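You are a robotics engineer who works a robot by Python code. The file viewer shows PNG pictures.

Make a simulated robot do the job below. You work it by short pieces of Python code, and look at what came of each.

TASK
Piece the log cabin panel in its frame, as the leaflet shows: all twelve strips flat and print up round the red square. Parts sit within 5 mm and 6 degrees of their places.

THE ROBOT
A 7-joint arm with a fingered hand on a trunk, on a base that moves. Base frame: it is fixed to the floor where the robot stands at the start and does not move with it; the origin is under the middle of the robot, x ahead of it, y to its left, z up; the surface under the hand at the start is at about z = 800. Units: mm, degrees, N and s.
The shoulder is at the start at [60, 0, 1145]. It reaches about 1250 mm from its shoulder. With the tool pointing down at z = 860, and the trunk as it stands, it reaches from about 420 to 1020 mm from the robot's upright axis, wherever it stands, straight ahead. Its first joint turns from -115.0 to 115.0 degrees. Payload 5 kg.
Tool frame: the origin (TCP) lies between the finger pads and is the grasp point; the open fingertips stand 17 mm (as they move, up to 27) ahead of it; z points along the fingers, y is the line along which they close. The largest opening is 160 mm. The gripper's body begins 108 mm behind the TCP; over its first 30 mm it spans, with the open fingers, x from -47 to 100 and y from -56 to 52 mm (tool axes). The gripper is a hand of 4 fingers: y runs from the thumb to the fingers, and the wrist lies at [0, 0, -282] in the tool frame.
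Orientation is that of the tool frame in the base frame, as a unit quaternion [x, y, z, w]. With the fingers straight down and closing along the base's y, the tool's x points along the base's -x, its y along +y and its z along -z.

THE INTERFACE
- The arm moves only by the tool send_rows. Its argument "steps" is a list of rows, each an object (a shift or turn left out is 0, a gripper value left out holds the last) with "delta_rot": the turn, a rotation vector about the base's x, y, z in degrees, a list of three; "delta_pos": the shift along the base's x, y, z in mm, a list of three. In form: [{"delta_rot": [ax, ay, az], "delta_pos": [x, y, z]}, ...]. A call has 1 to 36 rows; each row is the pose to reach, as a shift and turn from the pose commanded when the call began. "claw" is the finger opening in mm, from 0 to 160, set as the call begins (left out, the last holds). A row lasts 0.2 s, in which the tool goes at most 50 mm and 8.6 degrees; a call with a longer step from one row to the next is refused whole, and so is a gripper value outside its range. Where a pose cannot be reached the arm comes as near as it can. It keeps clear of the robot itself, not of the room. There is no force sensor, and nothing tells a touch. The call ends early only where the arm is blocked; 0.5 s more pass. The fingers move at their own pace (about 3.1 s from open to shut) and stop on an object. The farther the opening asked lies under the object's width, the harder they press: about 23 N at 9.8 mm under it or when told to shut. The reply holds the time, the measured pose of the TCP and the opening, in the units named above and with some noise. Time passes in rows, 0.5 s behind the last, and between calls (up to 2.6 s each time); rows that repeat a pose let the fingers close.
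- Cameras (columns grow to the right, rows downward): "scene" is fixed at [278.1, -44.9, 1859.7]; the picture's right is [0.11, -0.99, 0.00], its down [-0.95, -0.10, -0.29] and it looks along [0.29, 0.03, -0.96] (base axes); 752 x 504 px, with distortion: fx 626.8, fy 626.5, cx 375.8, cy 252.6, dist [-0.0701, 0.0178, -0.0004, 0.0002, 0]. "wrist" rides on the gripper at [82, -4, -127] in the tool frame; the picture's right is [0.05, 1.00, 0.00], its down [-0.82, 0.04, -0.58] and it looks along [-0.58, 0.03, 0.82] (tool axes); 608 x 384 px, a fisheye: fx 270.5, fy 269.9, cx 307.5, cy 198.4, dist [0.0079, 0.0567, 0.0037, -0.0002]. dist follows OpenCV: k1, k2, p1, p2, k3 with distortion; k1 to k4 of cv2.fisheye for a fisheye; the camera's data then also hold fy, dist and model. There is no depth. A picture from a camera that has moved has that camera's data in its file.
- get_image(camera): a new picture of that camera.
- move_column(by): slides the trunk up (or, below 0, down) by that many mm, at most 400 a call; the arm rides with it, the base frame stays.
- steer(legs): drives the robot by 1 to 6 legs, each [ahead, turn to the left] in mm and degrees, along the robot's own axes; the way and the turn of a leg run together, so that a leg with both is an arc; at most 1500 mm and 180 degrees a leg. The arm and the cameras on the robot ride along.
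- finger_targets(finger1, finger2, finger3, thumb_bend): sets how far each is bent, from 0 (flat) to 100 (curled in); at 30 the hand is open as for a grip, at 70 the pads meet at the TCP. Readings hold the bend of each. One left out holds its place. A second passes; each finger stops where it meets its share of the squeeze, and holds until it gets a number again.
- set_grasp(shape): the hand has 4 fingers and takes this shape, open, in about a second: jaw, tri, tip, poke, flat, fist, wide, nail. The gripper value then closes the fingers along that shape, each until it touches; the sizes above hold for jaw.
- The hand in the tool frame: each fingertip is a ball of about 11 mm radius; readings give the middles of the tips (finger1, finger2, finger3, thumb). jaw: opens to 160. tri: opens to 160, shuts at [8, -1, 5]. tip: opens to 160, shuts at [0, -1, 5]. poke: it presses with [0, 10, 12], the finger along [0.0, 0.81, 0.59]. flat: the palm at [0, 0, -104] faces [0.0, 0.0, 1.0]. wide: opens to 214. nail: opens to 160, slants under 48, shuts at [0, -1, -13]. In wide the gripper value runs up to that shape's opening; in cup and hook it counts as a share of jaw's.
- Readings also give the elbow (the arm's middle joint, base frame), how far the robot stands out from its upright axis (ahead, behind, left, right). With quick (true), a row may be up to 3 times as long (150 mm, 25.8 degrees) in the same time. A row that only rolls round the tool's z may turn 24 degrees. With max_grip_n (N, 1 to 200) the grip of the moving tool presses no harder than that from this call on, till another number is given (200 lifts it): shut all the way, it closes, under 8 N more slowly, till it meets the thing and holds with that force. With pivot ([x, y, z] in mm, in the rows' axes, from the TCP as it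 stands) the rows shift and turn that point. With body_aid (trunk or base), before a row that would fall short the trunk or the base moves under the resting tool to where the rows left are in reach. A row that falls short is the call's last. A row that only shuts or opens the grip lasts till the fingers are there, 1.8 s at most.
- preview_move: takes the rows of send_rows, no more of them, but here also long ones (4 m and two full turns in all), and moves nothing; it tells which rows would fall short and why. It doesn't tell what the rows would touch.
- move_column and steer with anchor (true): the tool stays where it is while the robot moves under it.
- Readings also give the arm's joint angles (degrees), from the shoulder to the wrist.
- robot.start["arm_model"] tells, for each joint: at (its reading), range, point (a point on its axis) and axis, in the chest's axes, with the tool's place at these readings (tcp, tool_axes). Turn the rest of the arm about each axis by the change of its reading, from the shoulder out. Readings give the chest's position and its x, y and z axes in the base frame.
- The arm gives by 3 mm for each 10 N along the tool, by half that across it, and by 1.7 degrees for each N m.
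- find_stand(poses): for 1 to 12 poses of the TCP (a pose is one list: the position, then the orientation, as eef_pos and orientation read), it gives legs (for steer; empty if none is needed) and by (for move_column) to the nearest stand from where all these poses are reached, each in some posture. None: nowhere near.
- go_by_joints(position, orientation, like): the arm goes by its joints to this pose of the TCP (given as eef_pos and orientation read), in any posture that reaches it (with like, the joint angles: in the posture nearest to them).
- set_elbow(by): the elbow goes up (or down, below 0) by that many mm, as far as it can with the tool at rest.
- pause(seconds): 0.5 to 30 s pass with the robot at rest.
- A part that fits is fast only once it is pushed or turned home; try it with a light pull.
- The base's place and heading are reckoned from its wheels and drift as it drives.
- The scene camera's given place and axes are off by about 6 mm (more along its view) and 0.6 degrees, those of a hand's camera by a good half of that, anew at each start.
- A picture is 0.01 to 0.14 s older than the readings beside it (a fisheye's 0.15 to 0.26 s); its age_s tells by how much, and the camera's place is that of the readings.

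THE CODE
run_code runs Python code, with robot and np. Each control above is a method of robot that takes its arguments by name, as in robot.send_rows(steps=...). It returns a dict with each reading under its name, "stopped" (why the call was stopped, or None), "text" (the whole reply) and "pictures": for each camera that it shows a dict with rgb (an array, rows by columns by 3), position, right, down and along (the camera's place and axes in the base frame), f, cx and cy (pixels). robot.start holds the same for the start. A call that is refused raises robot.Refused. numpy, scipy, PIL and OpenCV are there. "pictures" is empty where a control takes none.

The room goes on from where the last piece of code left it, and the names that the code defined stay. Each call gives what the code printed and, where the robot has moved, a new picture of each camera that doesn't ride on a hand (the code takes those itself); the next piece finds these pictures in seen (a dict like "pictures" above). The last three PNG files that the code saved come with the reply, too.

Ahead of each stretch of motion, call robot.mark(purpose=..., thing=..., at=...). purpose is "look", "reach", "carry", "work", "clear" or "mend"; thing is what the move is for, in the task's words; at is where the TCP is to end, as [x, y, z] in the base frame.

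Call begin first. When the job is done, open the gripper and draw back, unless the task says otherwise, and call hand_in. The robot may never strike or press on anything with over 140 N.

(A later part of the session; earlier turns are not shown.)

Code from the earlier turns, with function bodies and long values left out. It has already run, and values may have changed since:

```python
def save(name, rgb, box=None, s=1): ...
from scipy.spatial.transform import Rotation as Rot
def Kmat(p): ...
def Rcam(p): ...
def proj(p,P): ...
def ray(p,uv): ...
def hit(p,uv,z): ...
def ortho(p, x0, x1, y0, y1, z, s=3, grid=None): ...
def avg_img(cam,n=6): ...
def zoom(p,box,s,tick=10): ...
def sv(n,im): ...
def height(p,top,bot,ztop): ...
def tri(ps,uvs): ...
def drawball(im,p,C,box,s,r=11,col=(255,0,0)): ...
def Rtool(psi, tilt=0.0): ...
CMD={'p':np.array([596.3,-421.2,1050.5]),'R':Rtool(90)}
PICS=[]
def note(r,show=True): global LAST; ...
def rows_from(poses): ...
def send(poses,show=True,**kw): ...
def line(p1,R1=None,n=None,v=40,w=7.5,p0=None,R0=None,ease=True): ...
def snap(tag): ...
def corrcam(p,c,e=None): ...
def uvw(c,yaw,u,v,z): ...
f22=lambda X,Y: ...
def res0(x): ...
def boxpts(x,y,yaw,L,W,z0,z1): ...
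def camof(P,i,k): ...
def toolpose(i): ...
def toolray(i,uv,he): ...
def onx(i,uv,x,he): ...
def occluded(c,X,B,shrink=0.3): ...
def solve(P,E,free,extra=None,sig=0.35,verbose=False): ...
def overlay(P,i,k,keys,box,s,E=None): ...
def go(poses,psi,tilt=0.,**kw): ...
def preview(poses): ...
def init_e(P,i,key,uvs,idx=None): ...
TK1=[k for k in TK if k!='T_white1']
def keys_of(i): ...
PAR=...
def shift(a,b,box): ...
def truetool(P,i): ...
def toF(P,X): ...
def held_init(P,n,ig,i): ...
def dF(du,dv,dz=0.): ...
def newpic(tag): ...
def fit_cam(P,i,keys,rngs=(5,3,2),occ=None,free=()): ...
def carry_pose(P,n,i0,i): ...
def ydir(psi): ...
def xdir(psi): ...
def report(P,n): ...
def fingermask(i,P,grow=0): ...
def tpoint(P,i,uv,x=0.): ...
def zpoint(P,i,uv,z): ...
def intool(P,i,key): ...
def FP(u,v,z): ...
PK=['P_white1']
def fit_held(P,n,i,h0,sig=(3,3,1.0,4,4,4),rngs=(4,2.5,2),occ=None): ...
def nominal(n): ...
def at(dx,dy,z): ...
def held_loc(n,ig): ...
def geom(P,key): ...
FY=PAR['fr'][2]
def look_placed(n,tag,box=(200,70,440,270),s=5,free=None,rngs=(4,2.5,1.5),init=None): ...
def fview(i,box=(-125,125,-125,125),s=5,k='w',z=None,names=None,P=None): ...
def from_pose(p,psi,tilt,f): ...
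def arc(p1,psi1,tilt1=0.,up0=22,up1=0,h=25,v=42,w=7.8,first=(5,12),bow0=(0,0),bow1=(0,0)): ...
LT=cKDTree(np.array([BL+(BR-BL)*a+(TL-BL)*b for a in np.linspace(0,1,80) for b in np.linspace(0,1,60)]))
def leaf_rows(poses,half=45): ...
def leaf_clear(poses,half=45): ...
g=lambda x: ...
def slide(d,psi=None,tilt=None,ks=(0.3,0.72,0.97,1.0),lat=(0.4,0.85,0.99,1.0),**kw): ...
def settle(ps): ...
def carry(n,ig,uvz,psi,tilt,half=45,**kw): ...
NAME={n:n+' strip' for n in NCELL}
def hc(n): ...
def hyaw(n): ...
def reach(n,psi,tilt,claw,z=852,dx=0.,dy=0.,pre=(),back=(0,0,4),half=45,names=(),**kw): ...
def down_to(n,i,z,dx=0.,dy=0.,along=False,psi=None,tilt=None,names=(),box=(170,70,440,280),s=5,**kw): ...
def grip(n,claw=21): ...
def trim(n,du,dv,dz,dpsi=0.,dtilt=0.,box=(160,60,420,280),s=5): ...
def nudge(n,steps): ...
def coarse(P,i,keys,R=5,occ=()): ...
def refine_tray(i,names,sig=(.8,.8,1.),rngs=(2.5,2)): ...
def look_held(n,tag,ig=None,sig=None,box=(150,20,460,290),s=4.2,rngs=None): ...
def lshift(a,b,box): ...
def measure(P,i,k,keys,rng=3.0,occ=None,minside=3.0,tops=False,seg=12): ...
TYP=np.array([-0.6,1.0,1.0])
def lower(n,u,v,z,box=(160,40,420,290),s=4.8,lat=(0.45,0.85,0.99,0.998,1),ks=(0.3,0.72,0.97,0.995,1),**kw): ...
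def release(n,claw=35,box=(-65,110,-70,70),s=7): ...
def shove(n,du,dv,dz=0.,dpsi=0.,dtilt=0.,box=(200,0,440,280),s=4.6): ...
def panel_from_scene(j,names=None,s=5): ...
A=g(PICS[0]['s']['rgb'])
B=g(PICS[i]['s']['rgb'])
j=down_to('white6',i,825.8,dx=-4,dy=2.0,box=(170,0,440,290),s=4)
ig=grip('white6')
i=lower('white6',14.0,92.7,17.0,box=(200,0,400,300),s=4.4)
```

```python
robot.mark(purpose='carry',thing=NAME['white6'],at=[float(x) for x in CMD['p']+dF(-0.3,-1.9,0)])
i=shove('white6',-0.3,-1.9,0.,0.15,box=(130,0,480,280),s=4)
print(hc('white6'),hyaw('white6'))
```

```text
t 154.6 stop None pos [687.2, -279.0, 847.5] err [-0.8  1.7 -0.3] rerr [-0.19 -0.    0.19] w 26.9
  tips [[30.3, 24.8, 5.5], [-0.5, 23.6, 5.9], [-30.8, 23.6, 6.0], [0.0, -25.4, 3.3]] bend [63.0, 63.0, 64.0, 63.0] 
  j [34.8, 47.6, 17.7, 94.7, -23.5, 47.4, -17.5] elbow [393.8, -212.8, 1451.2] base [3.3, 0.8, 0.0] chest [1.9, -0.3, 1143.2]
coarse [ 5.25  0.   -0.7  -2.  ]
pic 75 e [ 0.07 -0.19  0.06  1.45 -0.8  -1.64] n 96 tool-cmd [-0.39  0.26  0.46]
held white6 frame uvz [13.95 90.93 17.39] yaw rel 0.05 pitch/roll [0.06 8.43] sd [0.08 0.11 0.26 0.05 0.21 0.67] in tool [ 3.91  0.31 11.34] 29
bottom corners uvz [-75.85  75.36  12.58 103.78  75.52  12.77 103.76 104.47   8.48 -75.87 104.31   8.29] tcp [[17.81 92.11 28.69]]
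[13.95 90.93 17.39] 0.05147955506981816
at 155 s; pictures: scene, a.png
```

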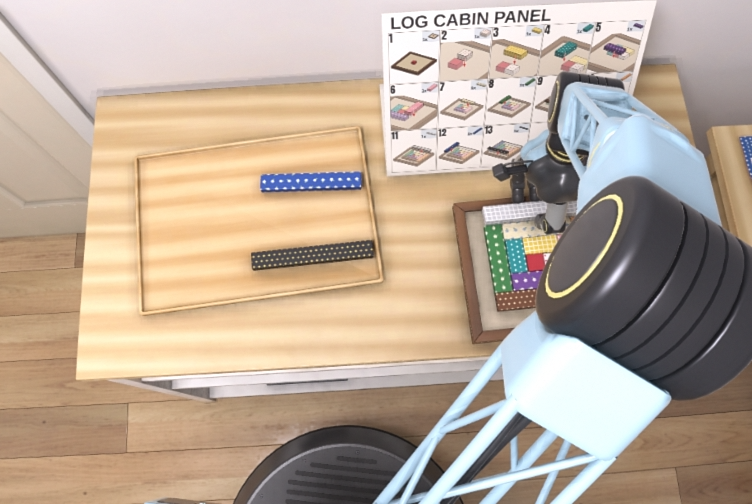

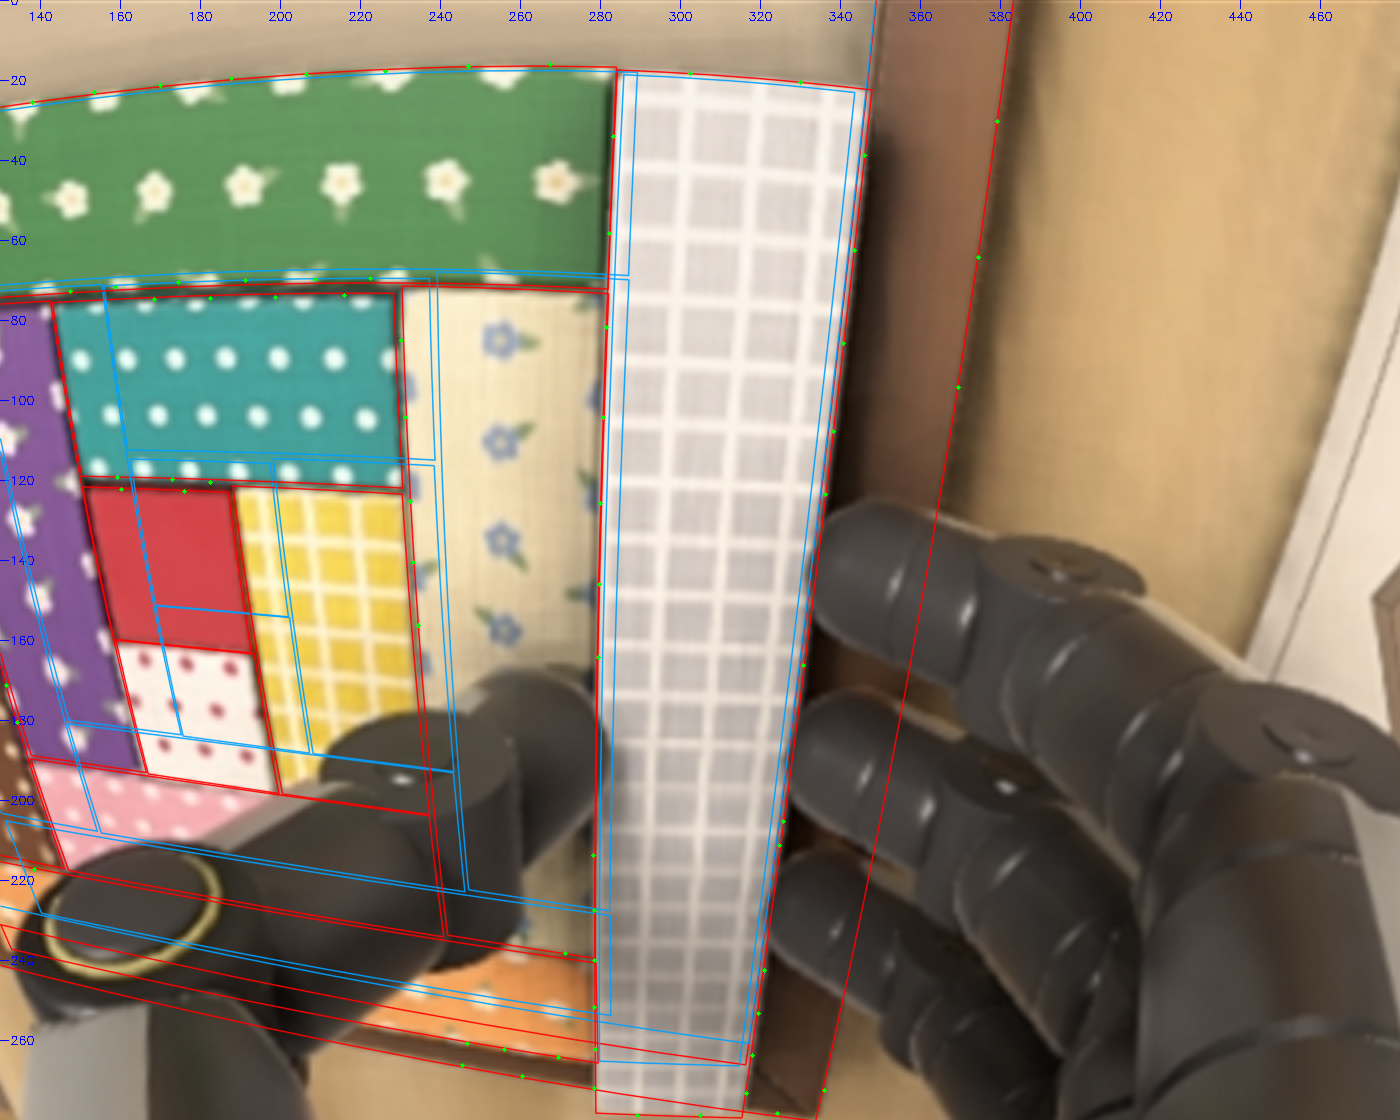

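```python
i=release('white6',box=(-115,115,-20,125),s=6)
```

```text
t 155.9 stop None pos [687.3, -280.8, 847.1] err [-0.7 -0.1 -0.7] rerr [-0.1  -0.07  0.19] w 35.5
  tips [[30.2, 27.5, 6.0], [-0.1, 28.4, 6.1], [-30.2, 26.7, 7.4], [-0.1, -29.9, 3.1]] bend [62.0, 61.0, 61.0, 61.0] 
  j [34.8, 47.7, 17.7, 94.7, -23.5, 47.3, -17.5] elbow [393.8, -212.8, 1451.2] base [3.3, 0.8, 0.0] chest [1.9, -0.4, 1143.1]
pic 76 e [ 0.12 -0.19  0.08  2.34 -0.65 -0.71] n 97 tool-cmd [-0.44  0.35 -0.17]
at 156 s; pictures: scene, c.png
```

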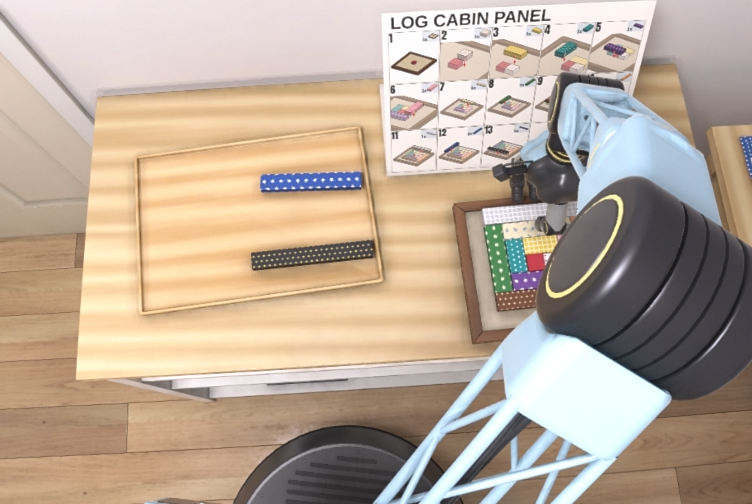

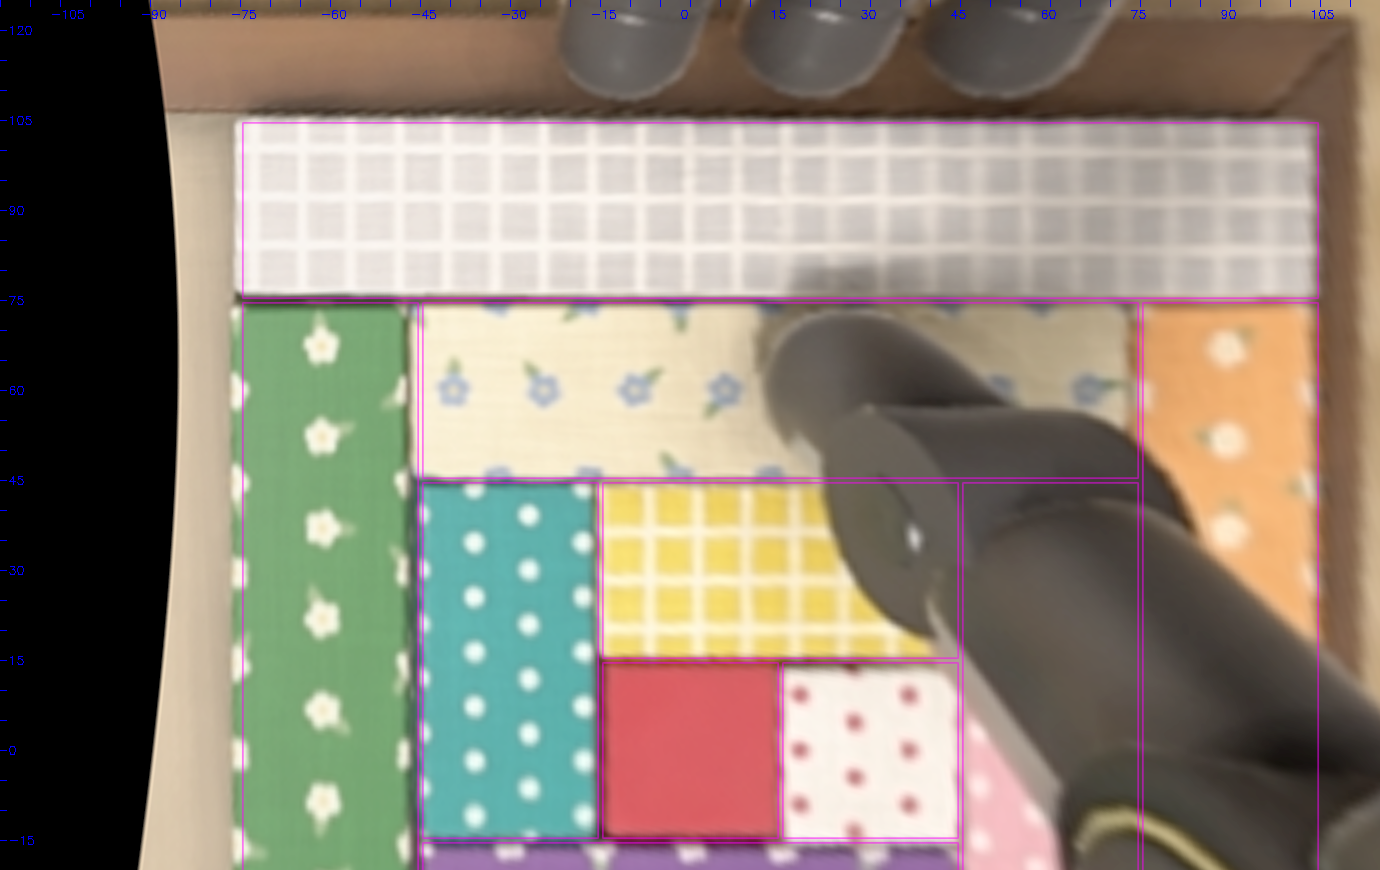

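```python
PAR['P_white6']=np.r_[FP(13.9,90.7,0)[:2],PAR['P_white6'][2]]
print(PAR['P_white6'],PAR['P_cream'],PAR['T_blue'],PAR['T_black'],TK1,PK)
print(TYP)
```

```text
[ 685.43 -276.88  101.75] [ 655.46 -282.09  101.75] [707.37 119.02  97.09] [572.61  97.76 102.02] ['T_blue', 'T_black'] ['P_white1', 'P_yellow', 'P_teal', 'P_purple', 'P_pink', 'P_cream', 'P_green', 'P_brown', 'P_orange', 'P_white6']
[-0.6  1.   1. ]
at 156 s; pictures: none, as the robot has not moved
```

```python
def dry(n,psi,tilt,z=852,back=(0,0,4),half=45,**kw):
    v=PAR['T_'+n]; tgt=np.r_[v[:2],z]-Rtool(psi,tilt).apply([0,0.4,4.5])*[1,1,0]
    s0=CMD['p']+np.array(back,float); ps=[(s0,CMD['R'])]; kw.setdefault('h',15)
    ps+=settle(from_pose(s0,CMD['psi'],CMD['tilt'],lambda: arc(tgt,psi,tilt,up0=16,first=(),**kw)))
    return ps,leaf_clear(ps,half)
for b0,b1 in [((0,0),(0,0)),((-40,40),(-50,0)),((-50,40),(-70,0)),((-60,60),(-80,-20)),((-70,60),(-100,-20)),((-30,60),(-90,-30))]:
    ps,lc=dry('blue',7.1,0,bow0=b0,bow1=b1); print(b0,b1,len(ps),round(lc,1),[round(d) for d,_ in leaf_rows(ps,45)])
```

```text
(0, 0) (0, 0) 14 12 [49, 57, 56, 52, 46, 40, 34, 27, 19, 12, 45, 77, 89, 89]
(-40, 40) (-50, 0) 15 40 [49, 57, 63, 68, 69, 68, 65, 59, 52, 43, 40, 60, 82, 89, 89]
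(-50, 40) (-70, 0) 15 49 [49, 57, 65, 73, 76, 76, 73, 69, 62, 52, 49, 66, 83, 89, 89]
(-60, 60) (-80, -20) 15 49 [49, 57, 65, 75, 80, 81, 80, 75, 67, 57, 52, 66, 82, 89, 89]
(-70, 60) (-100, -20) 15 49 [49, 57, 66, 79, 86, 89, 88, 84, 77, 65, 60, 70, 83, 89, 89]
(-30, 60) (-90, -30) 15 49 [49, 57, 61, 67, 70, 72, 71, 69, 63, 54, 51, 66, 82, 89, 89]
at 156 s; pictures: none, as the robot has not moved
```

```python
i=reach('blue',7.1,0,None,bow0=(-40,40),bow1=(-55,0))
```

```text
leaf 42 rows 15
t 159.3 stop None pos [706.3, 119.5, 852.4] err [-0.7  0.5  0.4] rerr [-0.17  0.15  0.03] w 34.5
  tips [[30.2, 27.5, 6.0], [0.0, 27.3, 6.8], [-30.2, 26.7, 7.4], [0.6, -29.6, 4.7]] bend [61.0, 61.0, 61.0, 61.0] 
  j [2.9, 42.9, 17.9, 104.1, -20.9, 36.5, 20.4] elbow [432.3, -9.5, 1483.0] base [3.3, 0.8, 0.0] chest [-0.6, -0.0, 1144.8]
coarse [ 5.19 -0.1  -0.1   0.  ]
pic 77 e [-0.04  0.2   0.3  -0.13 -0.15 -0.46] n 71 tool-cmd [-1.05  1.66  0.39]
pic 77 e [ 0.06  0.2   0.06 -0.34 -0.37 -0.61] n 71 tool-cmd [-0.91  1.28  0.37]
T_blue [707.37 119.02  97.09] [707.58 118.51  97.51] in tool [ 87.91 -13.9  -91.71 -12.62 -91.5   16.65  88.12  15.37]
at 159 s; pictures: scene, c.png
```

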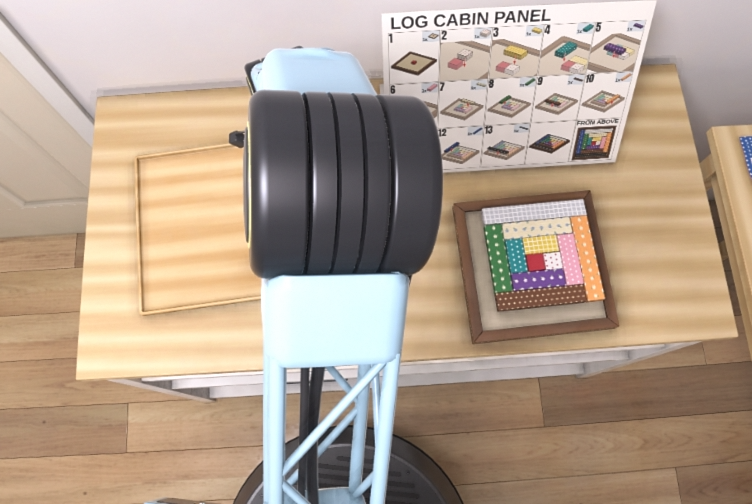

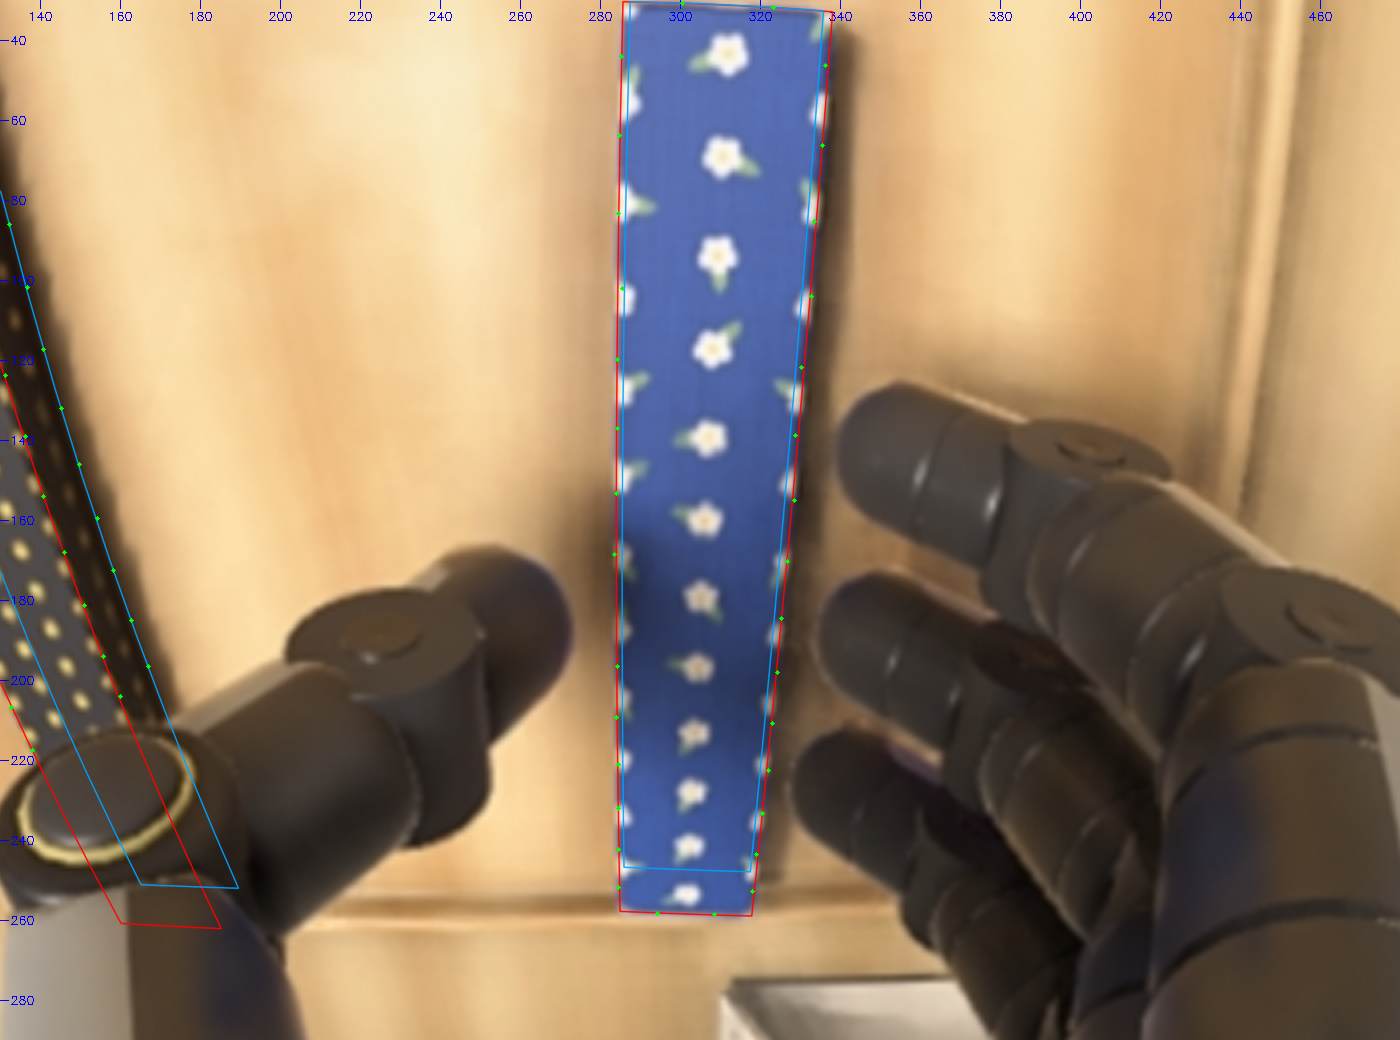

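```python
sv('b.png',fview(i,(-125,125,-125,125),4.4,k='s'))
j=down_to('blue',i,826.0,box=(170,0,440,290),s=4)
```

```text
t 160.5 stop None pos [707.1, 117.6, 827.7] err [-0.6  0.2  1.7] rerr [-0.26  0.23  0.03] w 34.5
  tips [[30.2, 27.5, 6.0], [0.0, 27.3, 6.8], [-30.2, 26.7, 7.4], [0.6, -29.6, 4.7]] bend [61.0, 61.0, 61.0, 61.0] 
  j [2.4, 45.1, 17.0, 103.9, -21.8, 34.4, 20.4] elbow [441.4, -3.9, 1465.5] base [3.3, 0.8, 0.0] chest [-0.5, -0.0, 1144.8]
coarse [ 5.38  0.6  -0.8   0.  ]
pic 78 e [ 0.04  0.26  0.05 -0.36 -0.3  -0.5 ] n 65 tool-cmd [-0.86  0.74  1.06]
pic 78 e [ 0.02  0.27  0.04 -0.44 -0.32 -0.53] n 65 tool-cmd [-0.9   0.75  1.01]
T_blue [707.58 118.51  97.51] [707.55 118.53  97.52] in tool [ 90.14 -13.7  -89.49 -13.99 -89.53  15.28  90.09  15.57]
true [706.81 118.16 827.01] top z in tool [6.43 7.2  7.15 6.38]
at 161 s; pictures: scene, b.png, c.png
```

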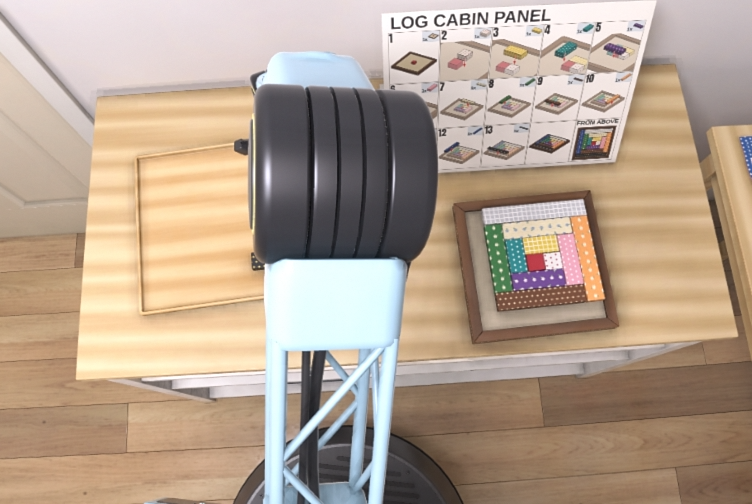

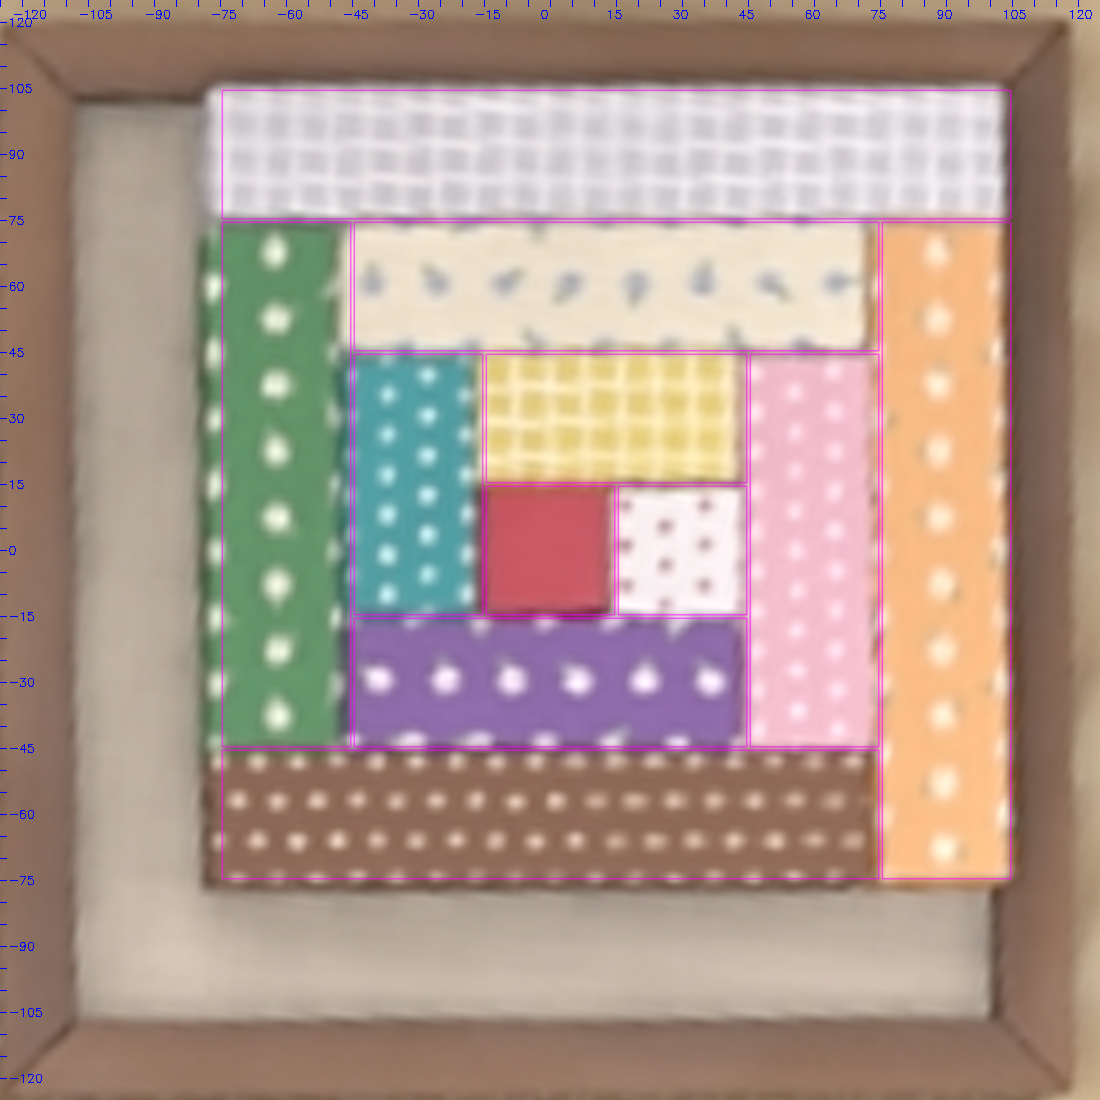

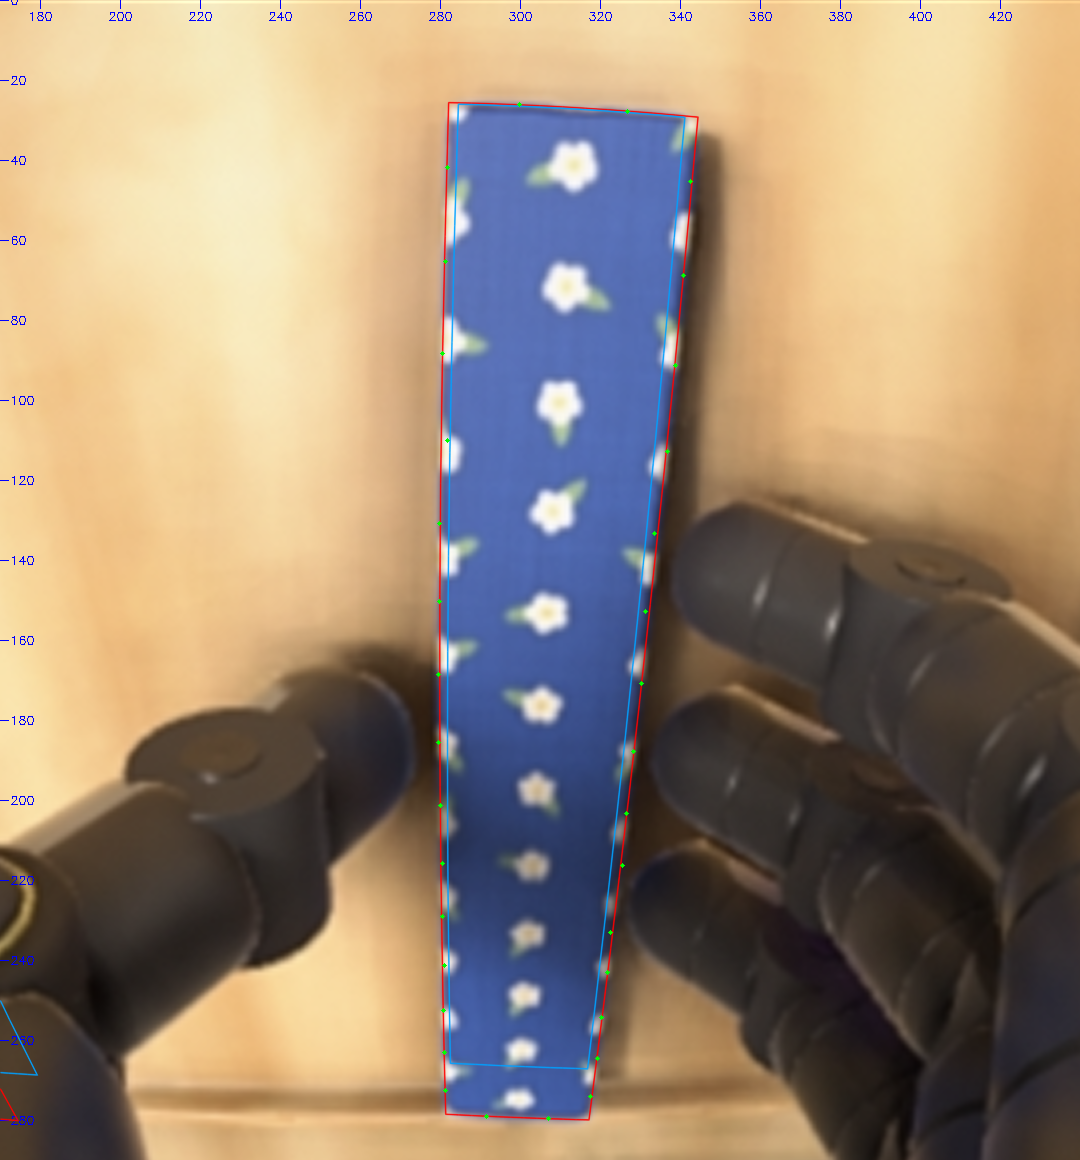

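```python
p=CMD['p']+[0,0,-1.7]
go([(p,CMD['R'])],CMD['psi'],CMD['tilt'])
ig=grip('blue')
print(truetool(PAR,ig)[0]); sv('c.png',overlay(PAR,ig,'w',TK1+['T_blue'],(170,0,440,290),4,[]))
```

```text
t 161.0 stop None pos [708.6, 118.4, 824.1] err [ 0.9  1.  -0.2] rerr [-0.26  0.23  0.03] w 34.5
  tips [[30.2, 27.5, 6.0], [0.0, 27.3, 6.8], [-30.2, 26.7, 7.4], [0.6, -29.6, 4.7]] bend [61.0, 61.0, 61.0, 61.0] 
  j [2.3, 45.4, 16.8, 103.8, -21.8, 34.2, 20.4] elbow [442.9, -5.6, 1467.8] base [3.3, 0.8, 0.0] chest [-0.3, 0.1, 1144.8]
t 162.3 stop None pos [708.5, 118.4, 824.1] err [ 0.8  1.  -0.2] rerr [-0.26  0.23  0.03] w 26.6
  tips [[30.5, 23.7, 6.1], [0.1, 23.8, 5.5], [-29.8, 21.7, 6.6], [-0.1, -25.9, 4.0]] bend [64.0, 64.0, 64.0, 63.0] 
  j [2.3, 45.4, 16.8, 103.8, -21.8, 34.2, 20.4] elbow [442.9, -5.6, 1467.8] base [3.3, 0.8, 0.0] chest [-0.4, -0.0, 1144.8]
pic 79 e [-0.06  0.17  0.08 -0.79 -0.8  -1.7 ] n 62 tool-cmd [-0.93  0.81 -0.28]
gripped, in tool [ 90.45 -12.72   3.69 -89.12 -17.08   3.98 -89.83  12.18   3.91  89.74  16.54   3.61]
[706.78 118.22 824.02]
at 162 s; pictures: scene, c.png
```

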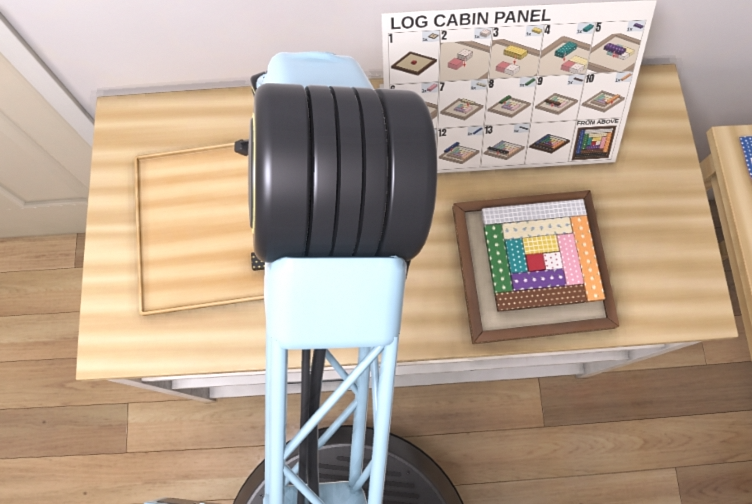

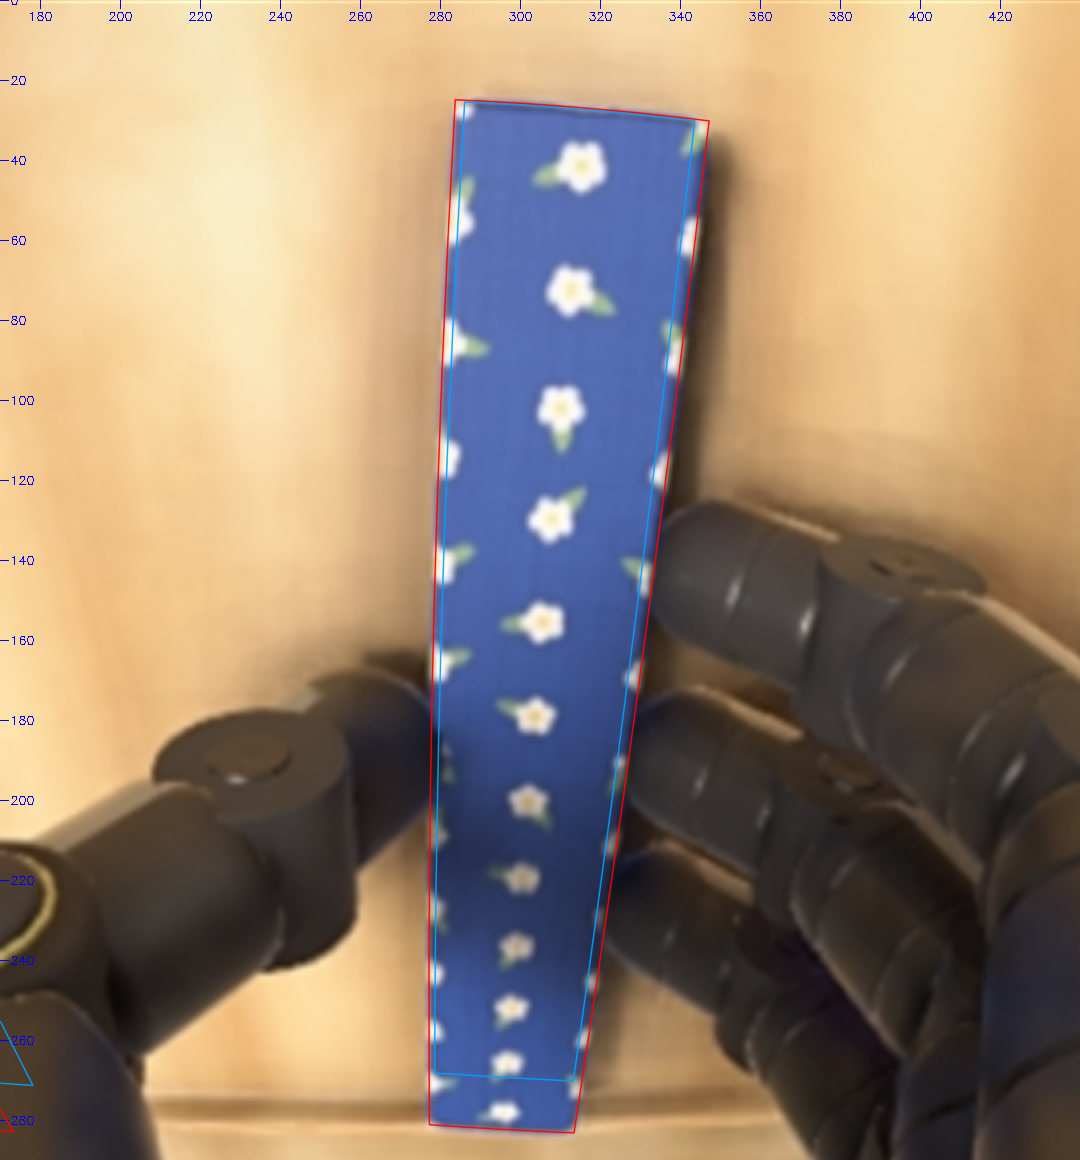

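```python
def dry_carry(n,ig,uvz,psi,tilt,L=90,**kw):
    loc=held_loc(n,ig); tgt=FP(uvz[0],uvz[1],PAR['frd'][3]+uvz[2])-Rtool(psi,tilt).apply(loc)-[0,0,1]
    ps=settle(arc(tgt,psi,tilt,**kw)); pts=np.array([[x,y,z] for x in np.linspace(-L,L,7) for y in(-15,15) for z in (4,18)])
    sc=[round(LT.query(p+R.apply(pts))[0].min()) for p,R in ps]; zb=[round((p+R.apply(pts))[:,2].min()) for p,R in ps]
    print(kw,len(ps),leaf_clear(ps,45),min(sc),zb); return ps
for b0,b1 in [((0,0),(0,0)),((-50,0),(0,40)),((-80,0),(0,60))]:
    ps=dry_carry('blue',ig,(-94,14,29),FY+90,7,h=22,bow0=b0,bow1=b1)
print(robot.preview_move(steps=rows_from(ps))['text'])
```

```text
{'h': 22, 'bow0': (0, 0), 'bow1': (0, 0)} 18 41 22 [811, 818, 828, 837, 846, 852, 855, 858, 859, 860, 860, 859, 857, 854, 850, 844, 839, 838]
{'h': 22, 'bow0': (-50, 0), 'bow1': (0, 40)} 18 63 39 [811, 818, 828, 835, 845, 851, 855, 858, 859, 860, 860, 858, 856, 853, 848, 842, 839, 838]
{'h': 22, 'bow0': (-80, 0), 'bow1': (0, 60)} 18 76 45 [811, 818, 828, 834, 843, 850, 854, 858, 859, 860, 859, 858, 856, 852, 847, 841, 839, 838]
every row is in reach
fingertips at the last pose, as now bent (base frame): [[554.0, -168.0, 850.0], [584.0, -163.0, 850.0], [613.0, -158.0, 849.0], [593.0, -211.0, 858.0]]
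at 162 s; pictures: scene
```

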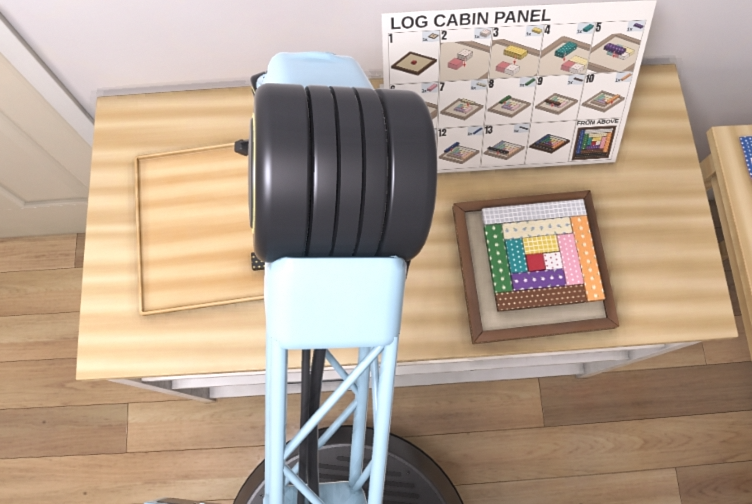

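```python
carry('blue',ig,(-94,14,29),FY+90,7,h=22,bow0=(-50,0),bow1=(0,40))
i=look_held('blue','hover place blue',ig,sig=(1,1,.6,1.5,2,.8),box=(130,0,480,300),s=4)
```

```text
loc [ 0.32 -0.25 10.74] dyaw -1.39 leaf 63 rows 18
t 166.2 stop None pos [588.2, -183.9, 857.7] err [-0.1  1.4 -0.4] rerr [0.04 0.35 0.06] w 26.2
  tips [[30.5, 23.7, 6.1], [0.1, 23.8, 5.5], [-29.8, 21.7, 6.6], [-0.1, -25.9, 4.0]] bend [64.0, 64.0, 64.0, 63.0] 
  j [43.8, 38.3, 33.4, 122.0, -53.7, 33.0, -72.2] elbow [321.1, -216.0, 1514.5] base [3.3, 0.8, 0.0] chest [-0.4, -0.0, 1144.8]
coarse [ 4.88 -1.4  -1.4  -2.  ]
pic 80 e [ 0.01 -0.18 -0.02 -0.22 -0.63 -1.44] n 83 tool-cmd [-0.86  0.48 -0.7 ]
held blue frame uvz [-94.55  13.17  27.84] yaw rel -0.09 pitch/roll [-0.71  6.76] sd [0.12 0.09 0.3  0.06 0.22 0.75] in tool [ 0.34 -0.43 10.21] 30
bottom corners uvz [ -79.34  -76.73   23.78  -79.05  102.89   21.56 -108.12  102.89   18.12 -108.41  -76.72   20.34] tcp [[-96.21  13.54  37.92]]
at 166 s; pictures: scene, a.png
```

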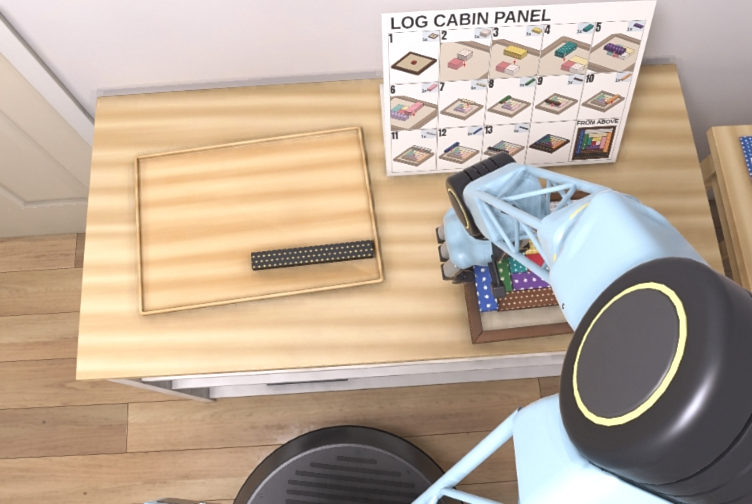

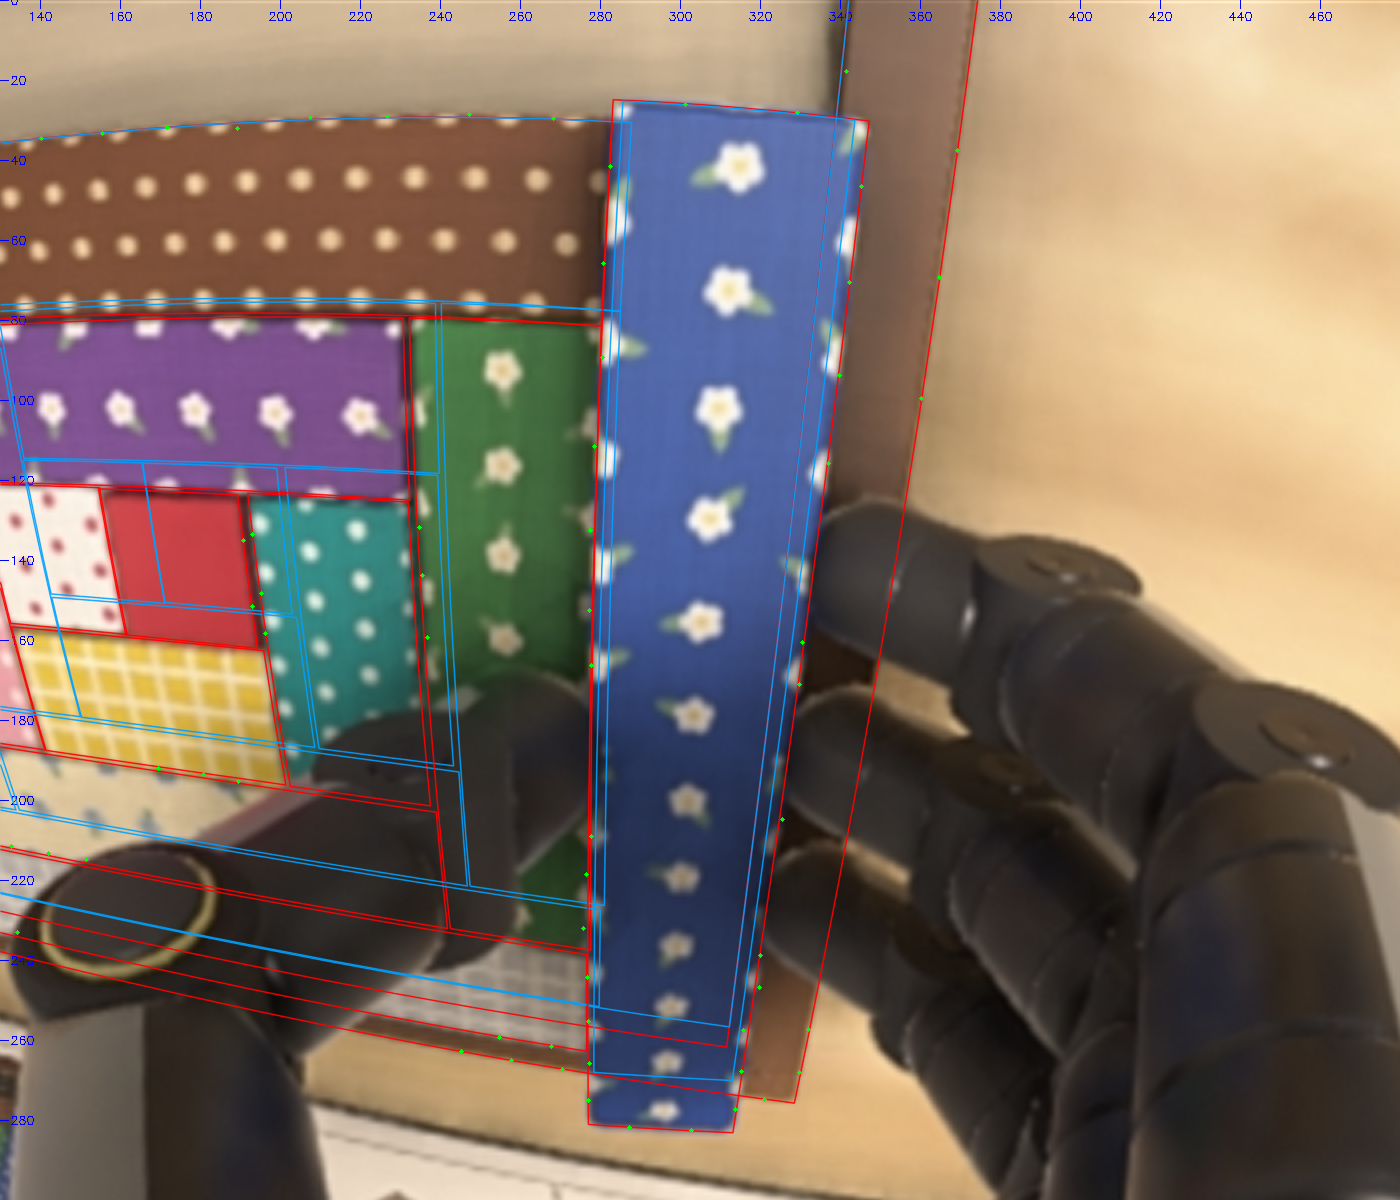

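```python
i=lower('blue',-93.6,14.6,17.2,box=(130,0,480,300),s=4)
```

```text
t 167.5 stop None pos [590.1, -184.5, 847.8] err [0.3 1.7 1.2] rerr [-0.16  0.09 -0.13] w 26.3
  tips [[30.4, 22.8, 5.6], [0.1, 23.8, 5.5], [-29.8, 21.7, 6.6], [-0.1, -25.9, 4.0]] bend [64.0, 64.0, 64.0, 63.0] 
  j [42.6, 39.2, 32.1, 121.6, -54.9, 32.3, -70.9] elbow [330.3, -215.5, 1511.9] base [3.3, 0.8, 0.0] chest [-0.9, -0.1, 1144.9]
coarse [ 4.99 -0.7   0.   -2.  ]
pic 81 e [-0.14 -0.13 -0.01  0.2  -0.37 -2.02] n 81 tool-cmd [0.77 1.21 1.55]
held blue frame uvz [-94.04  16.1   18.65] yaw rel 0.11 pitch/roll [-0.73  6.93] sd [0.11 0.09 0.29 0.06 0.22 0.67] in tool [ 0.4  -0.11 10.04] 29
bottom corners uvz [ -78.49  -73.74   14.66  -78.85  105.87   12.39 -107.91  105.76    8.86 -107.55  -73.85   11.13] tcp [[-95.39  16.52  28.6 ]]
at 167 s; pictures: scene, a.png
```

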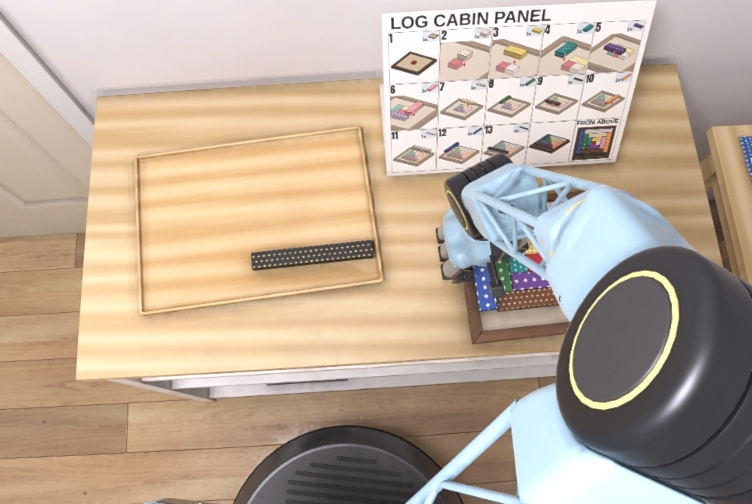

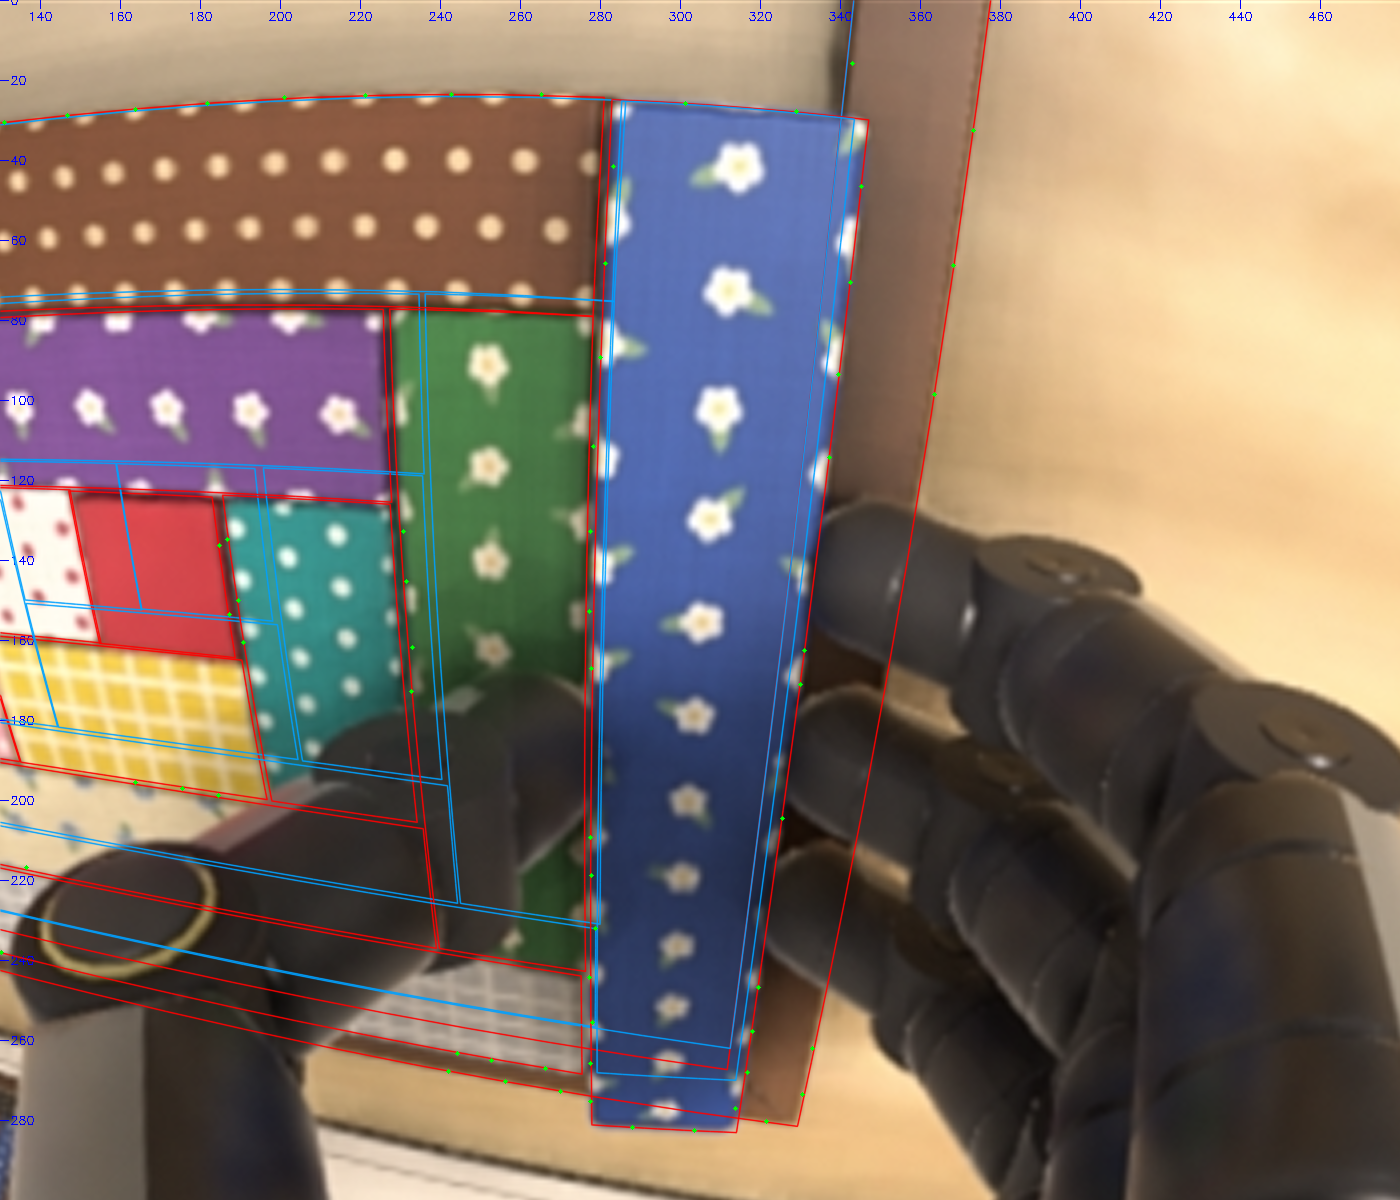

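```python
if 'Rtool0' not in globals(): Rtool0=Rtool
PITCH=[0.]
def Rtool(psi,tilt=0.): return Rtool0(psi,tilt)*Rot.from_euler('y',PITCH[0],degrees=True)
PITCH[0]=-0.65
print('far end dz',(Rtool(CMD['psi'],7).apply([-90,0,0])-CMD['R'].apply([-90,0,0])))
i=shove('blue',1.3,-1.0,-1.3,0.,box=(130,0,480,300),s=4)
```

```text
far end dz [-0.03  0.12  1.01]
t 168.3 stop None pos [590.0, -186.1, 848.1] err [0.9 1.6 2.8] rerr [-0.44 -0.2   0.08] w 26.3
  tips [[30.4, 22.8, 5.6], [0.1, 23.8, 5.5], [-29.8, 21.7, 6.6], [-0.8, -25.0, 3.6]] bend [64.0, 64.0, 64.0, 63.0] 
  j [42.6, 38.8, 31.6, 122.2, -55.9, 30.9, -70.4] elbow [327.7, -213.6, 1508.7] base [3.3, 0.8, 0.0] chest [-0.9, -0.0, 1144.8]
coarse [4.98 0.   0.7  0.  ]
pic 82 e [-0.06 -0.   -0.04  0.6   0.36 -0.34] n 82 tool-cmd [1.33 1.79 2.41]
held blue frame uvz [-93.04  15.89  18.46] yaw rel 0.45 pitch/roll [-0.06  7.37] sd [0.11 0.09 0.29 0.06 0.23 0.67] in tool [ 0.46 -0.23  9.81] 27
bottom corners uvz [ -76.93  -73.81   13.55  -78.35  105.81   13.36 -107.38  105.58    9.61 -105.96  -74.04    9.79] tcp [[-94.55  16.19  28.16]]
at 168 s; pictures: scene, a.png
```

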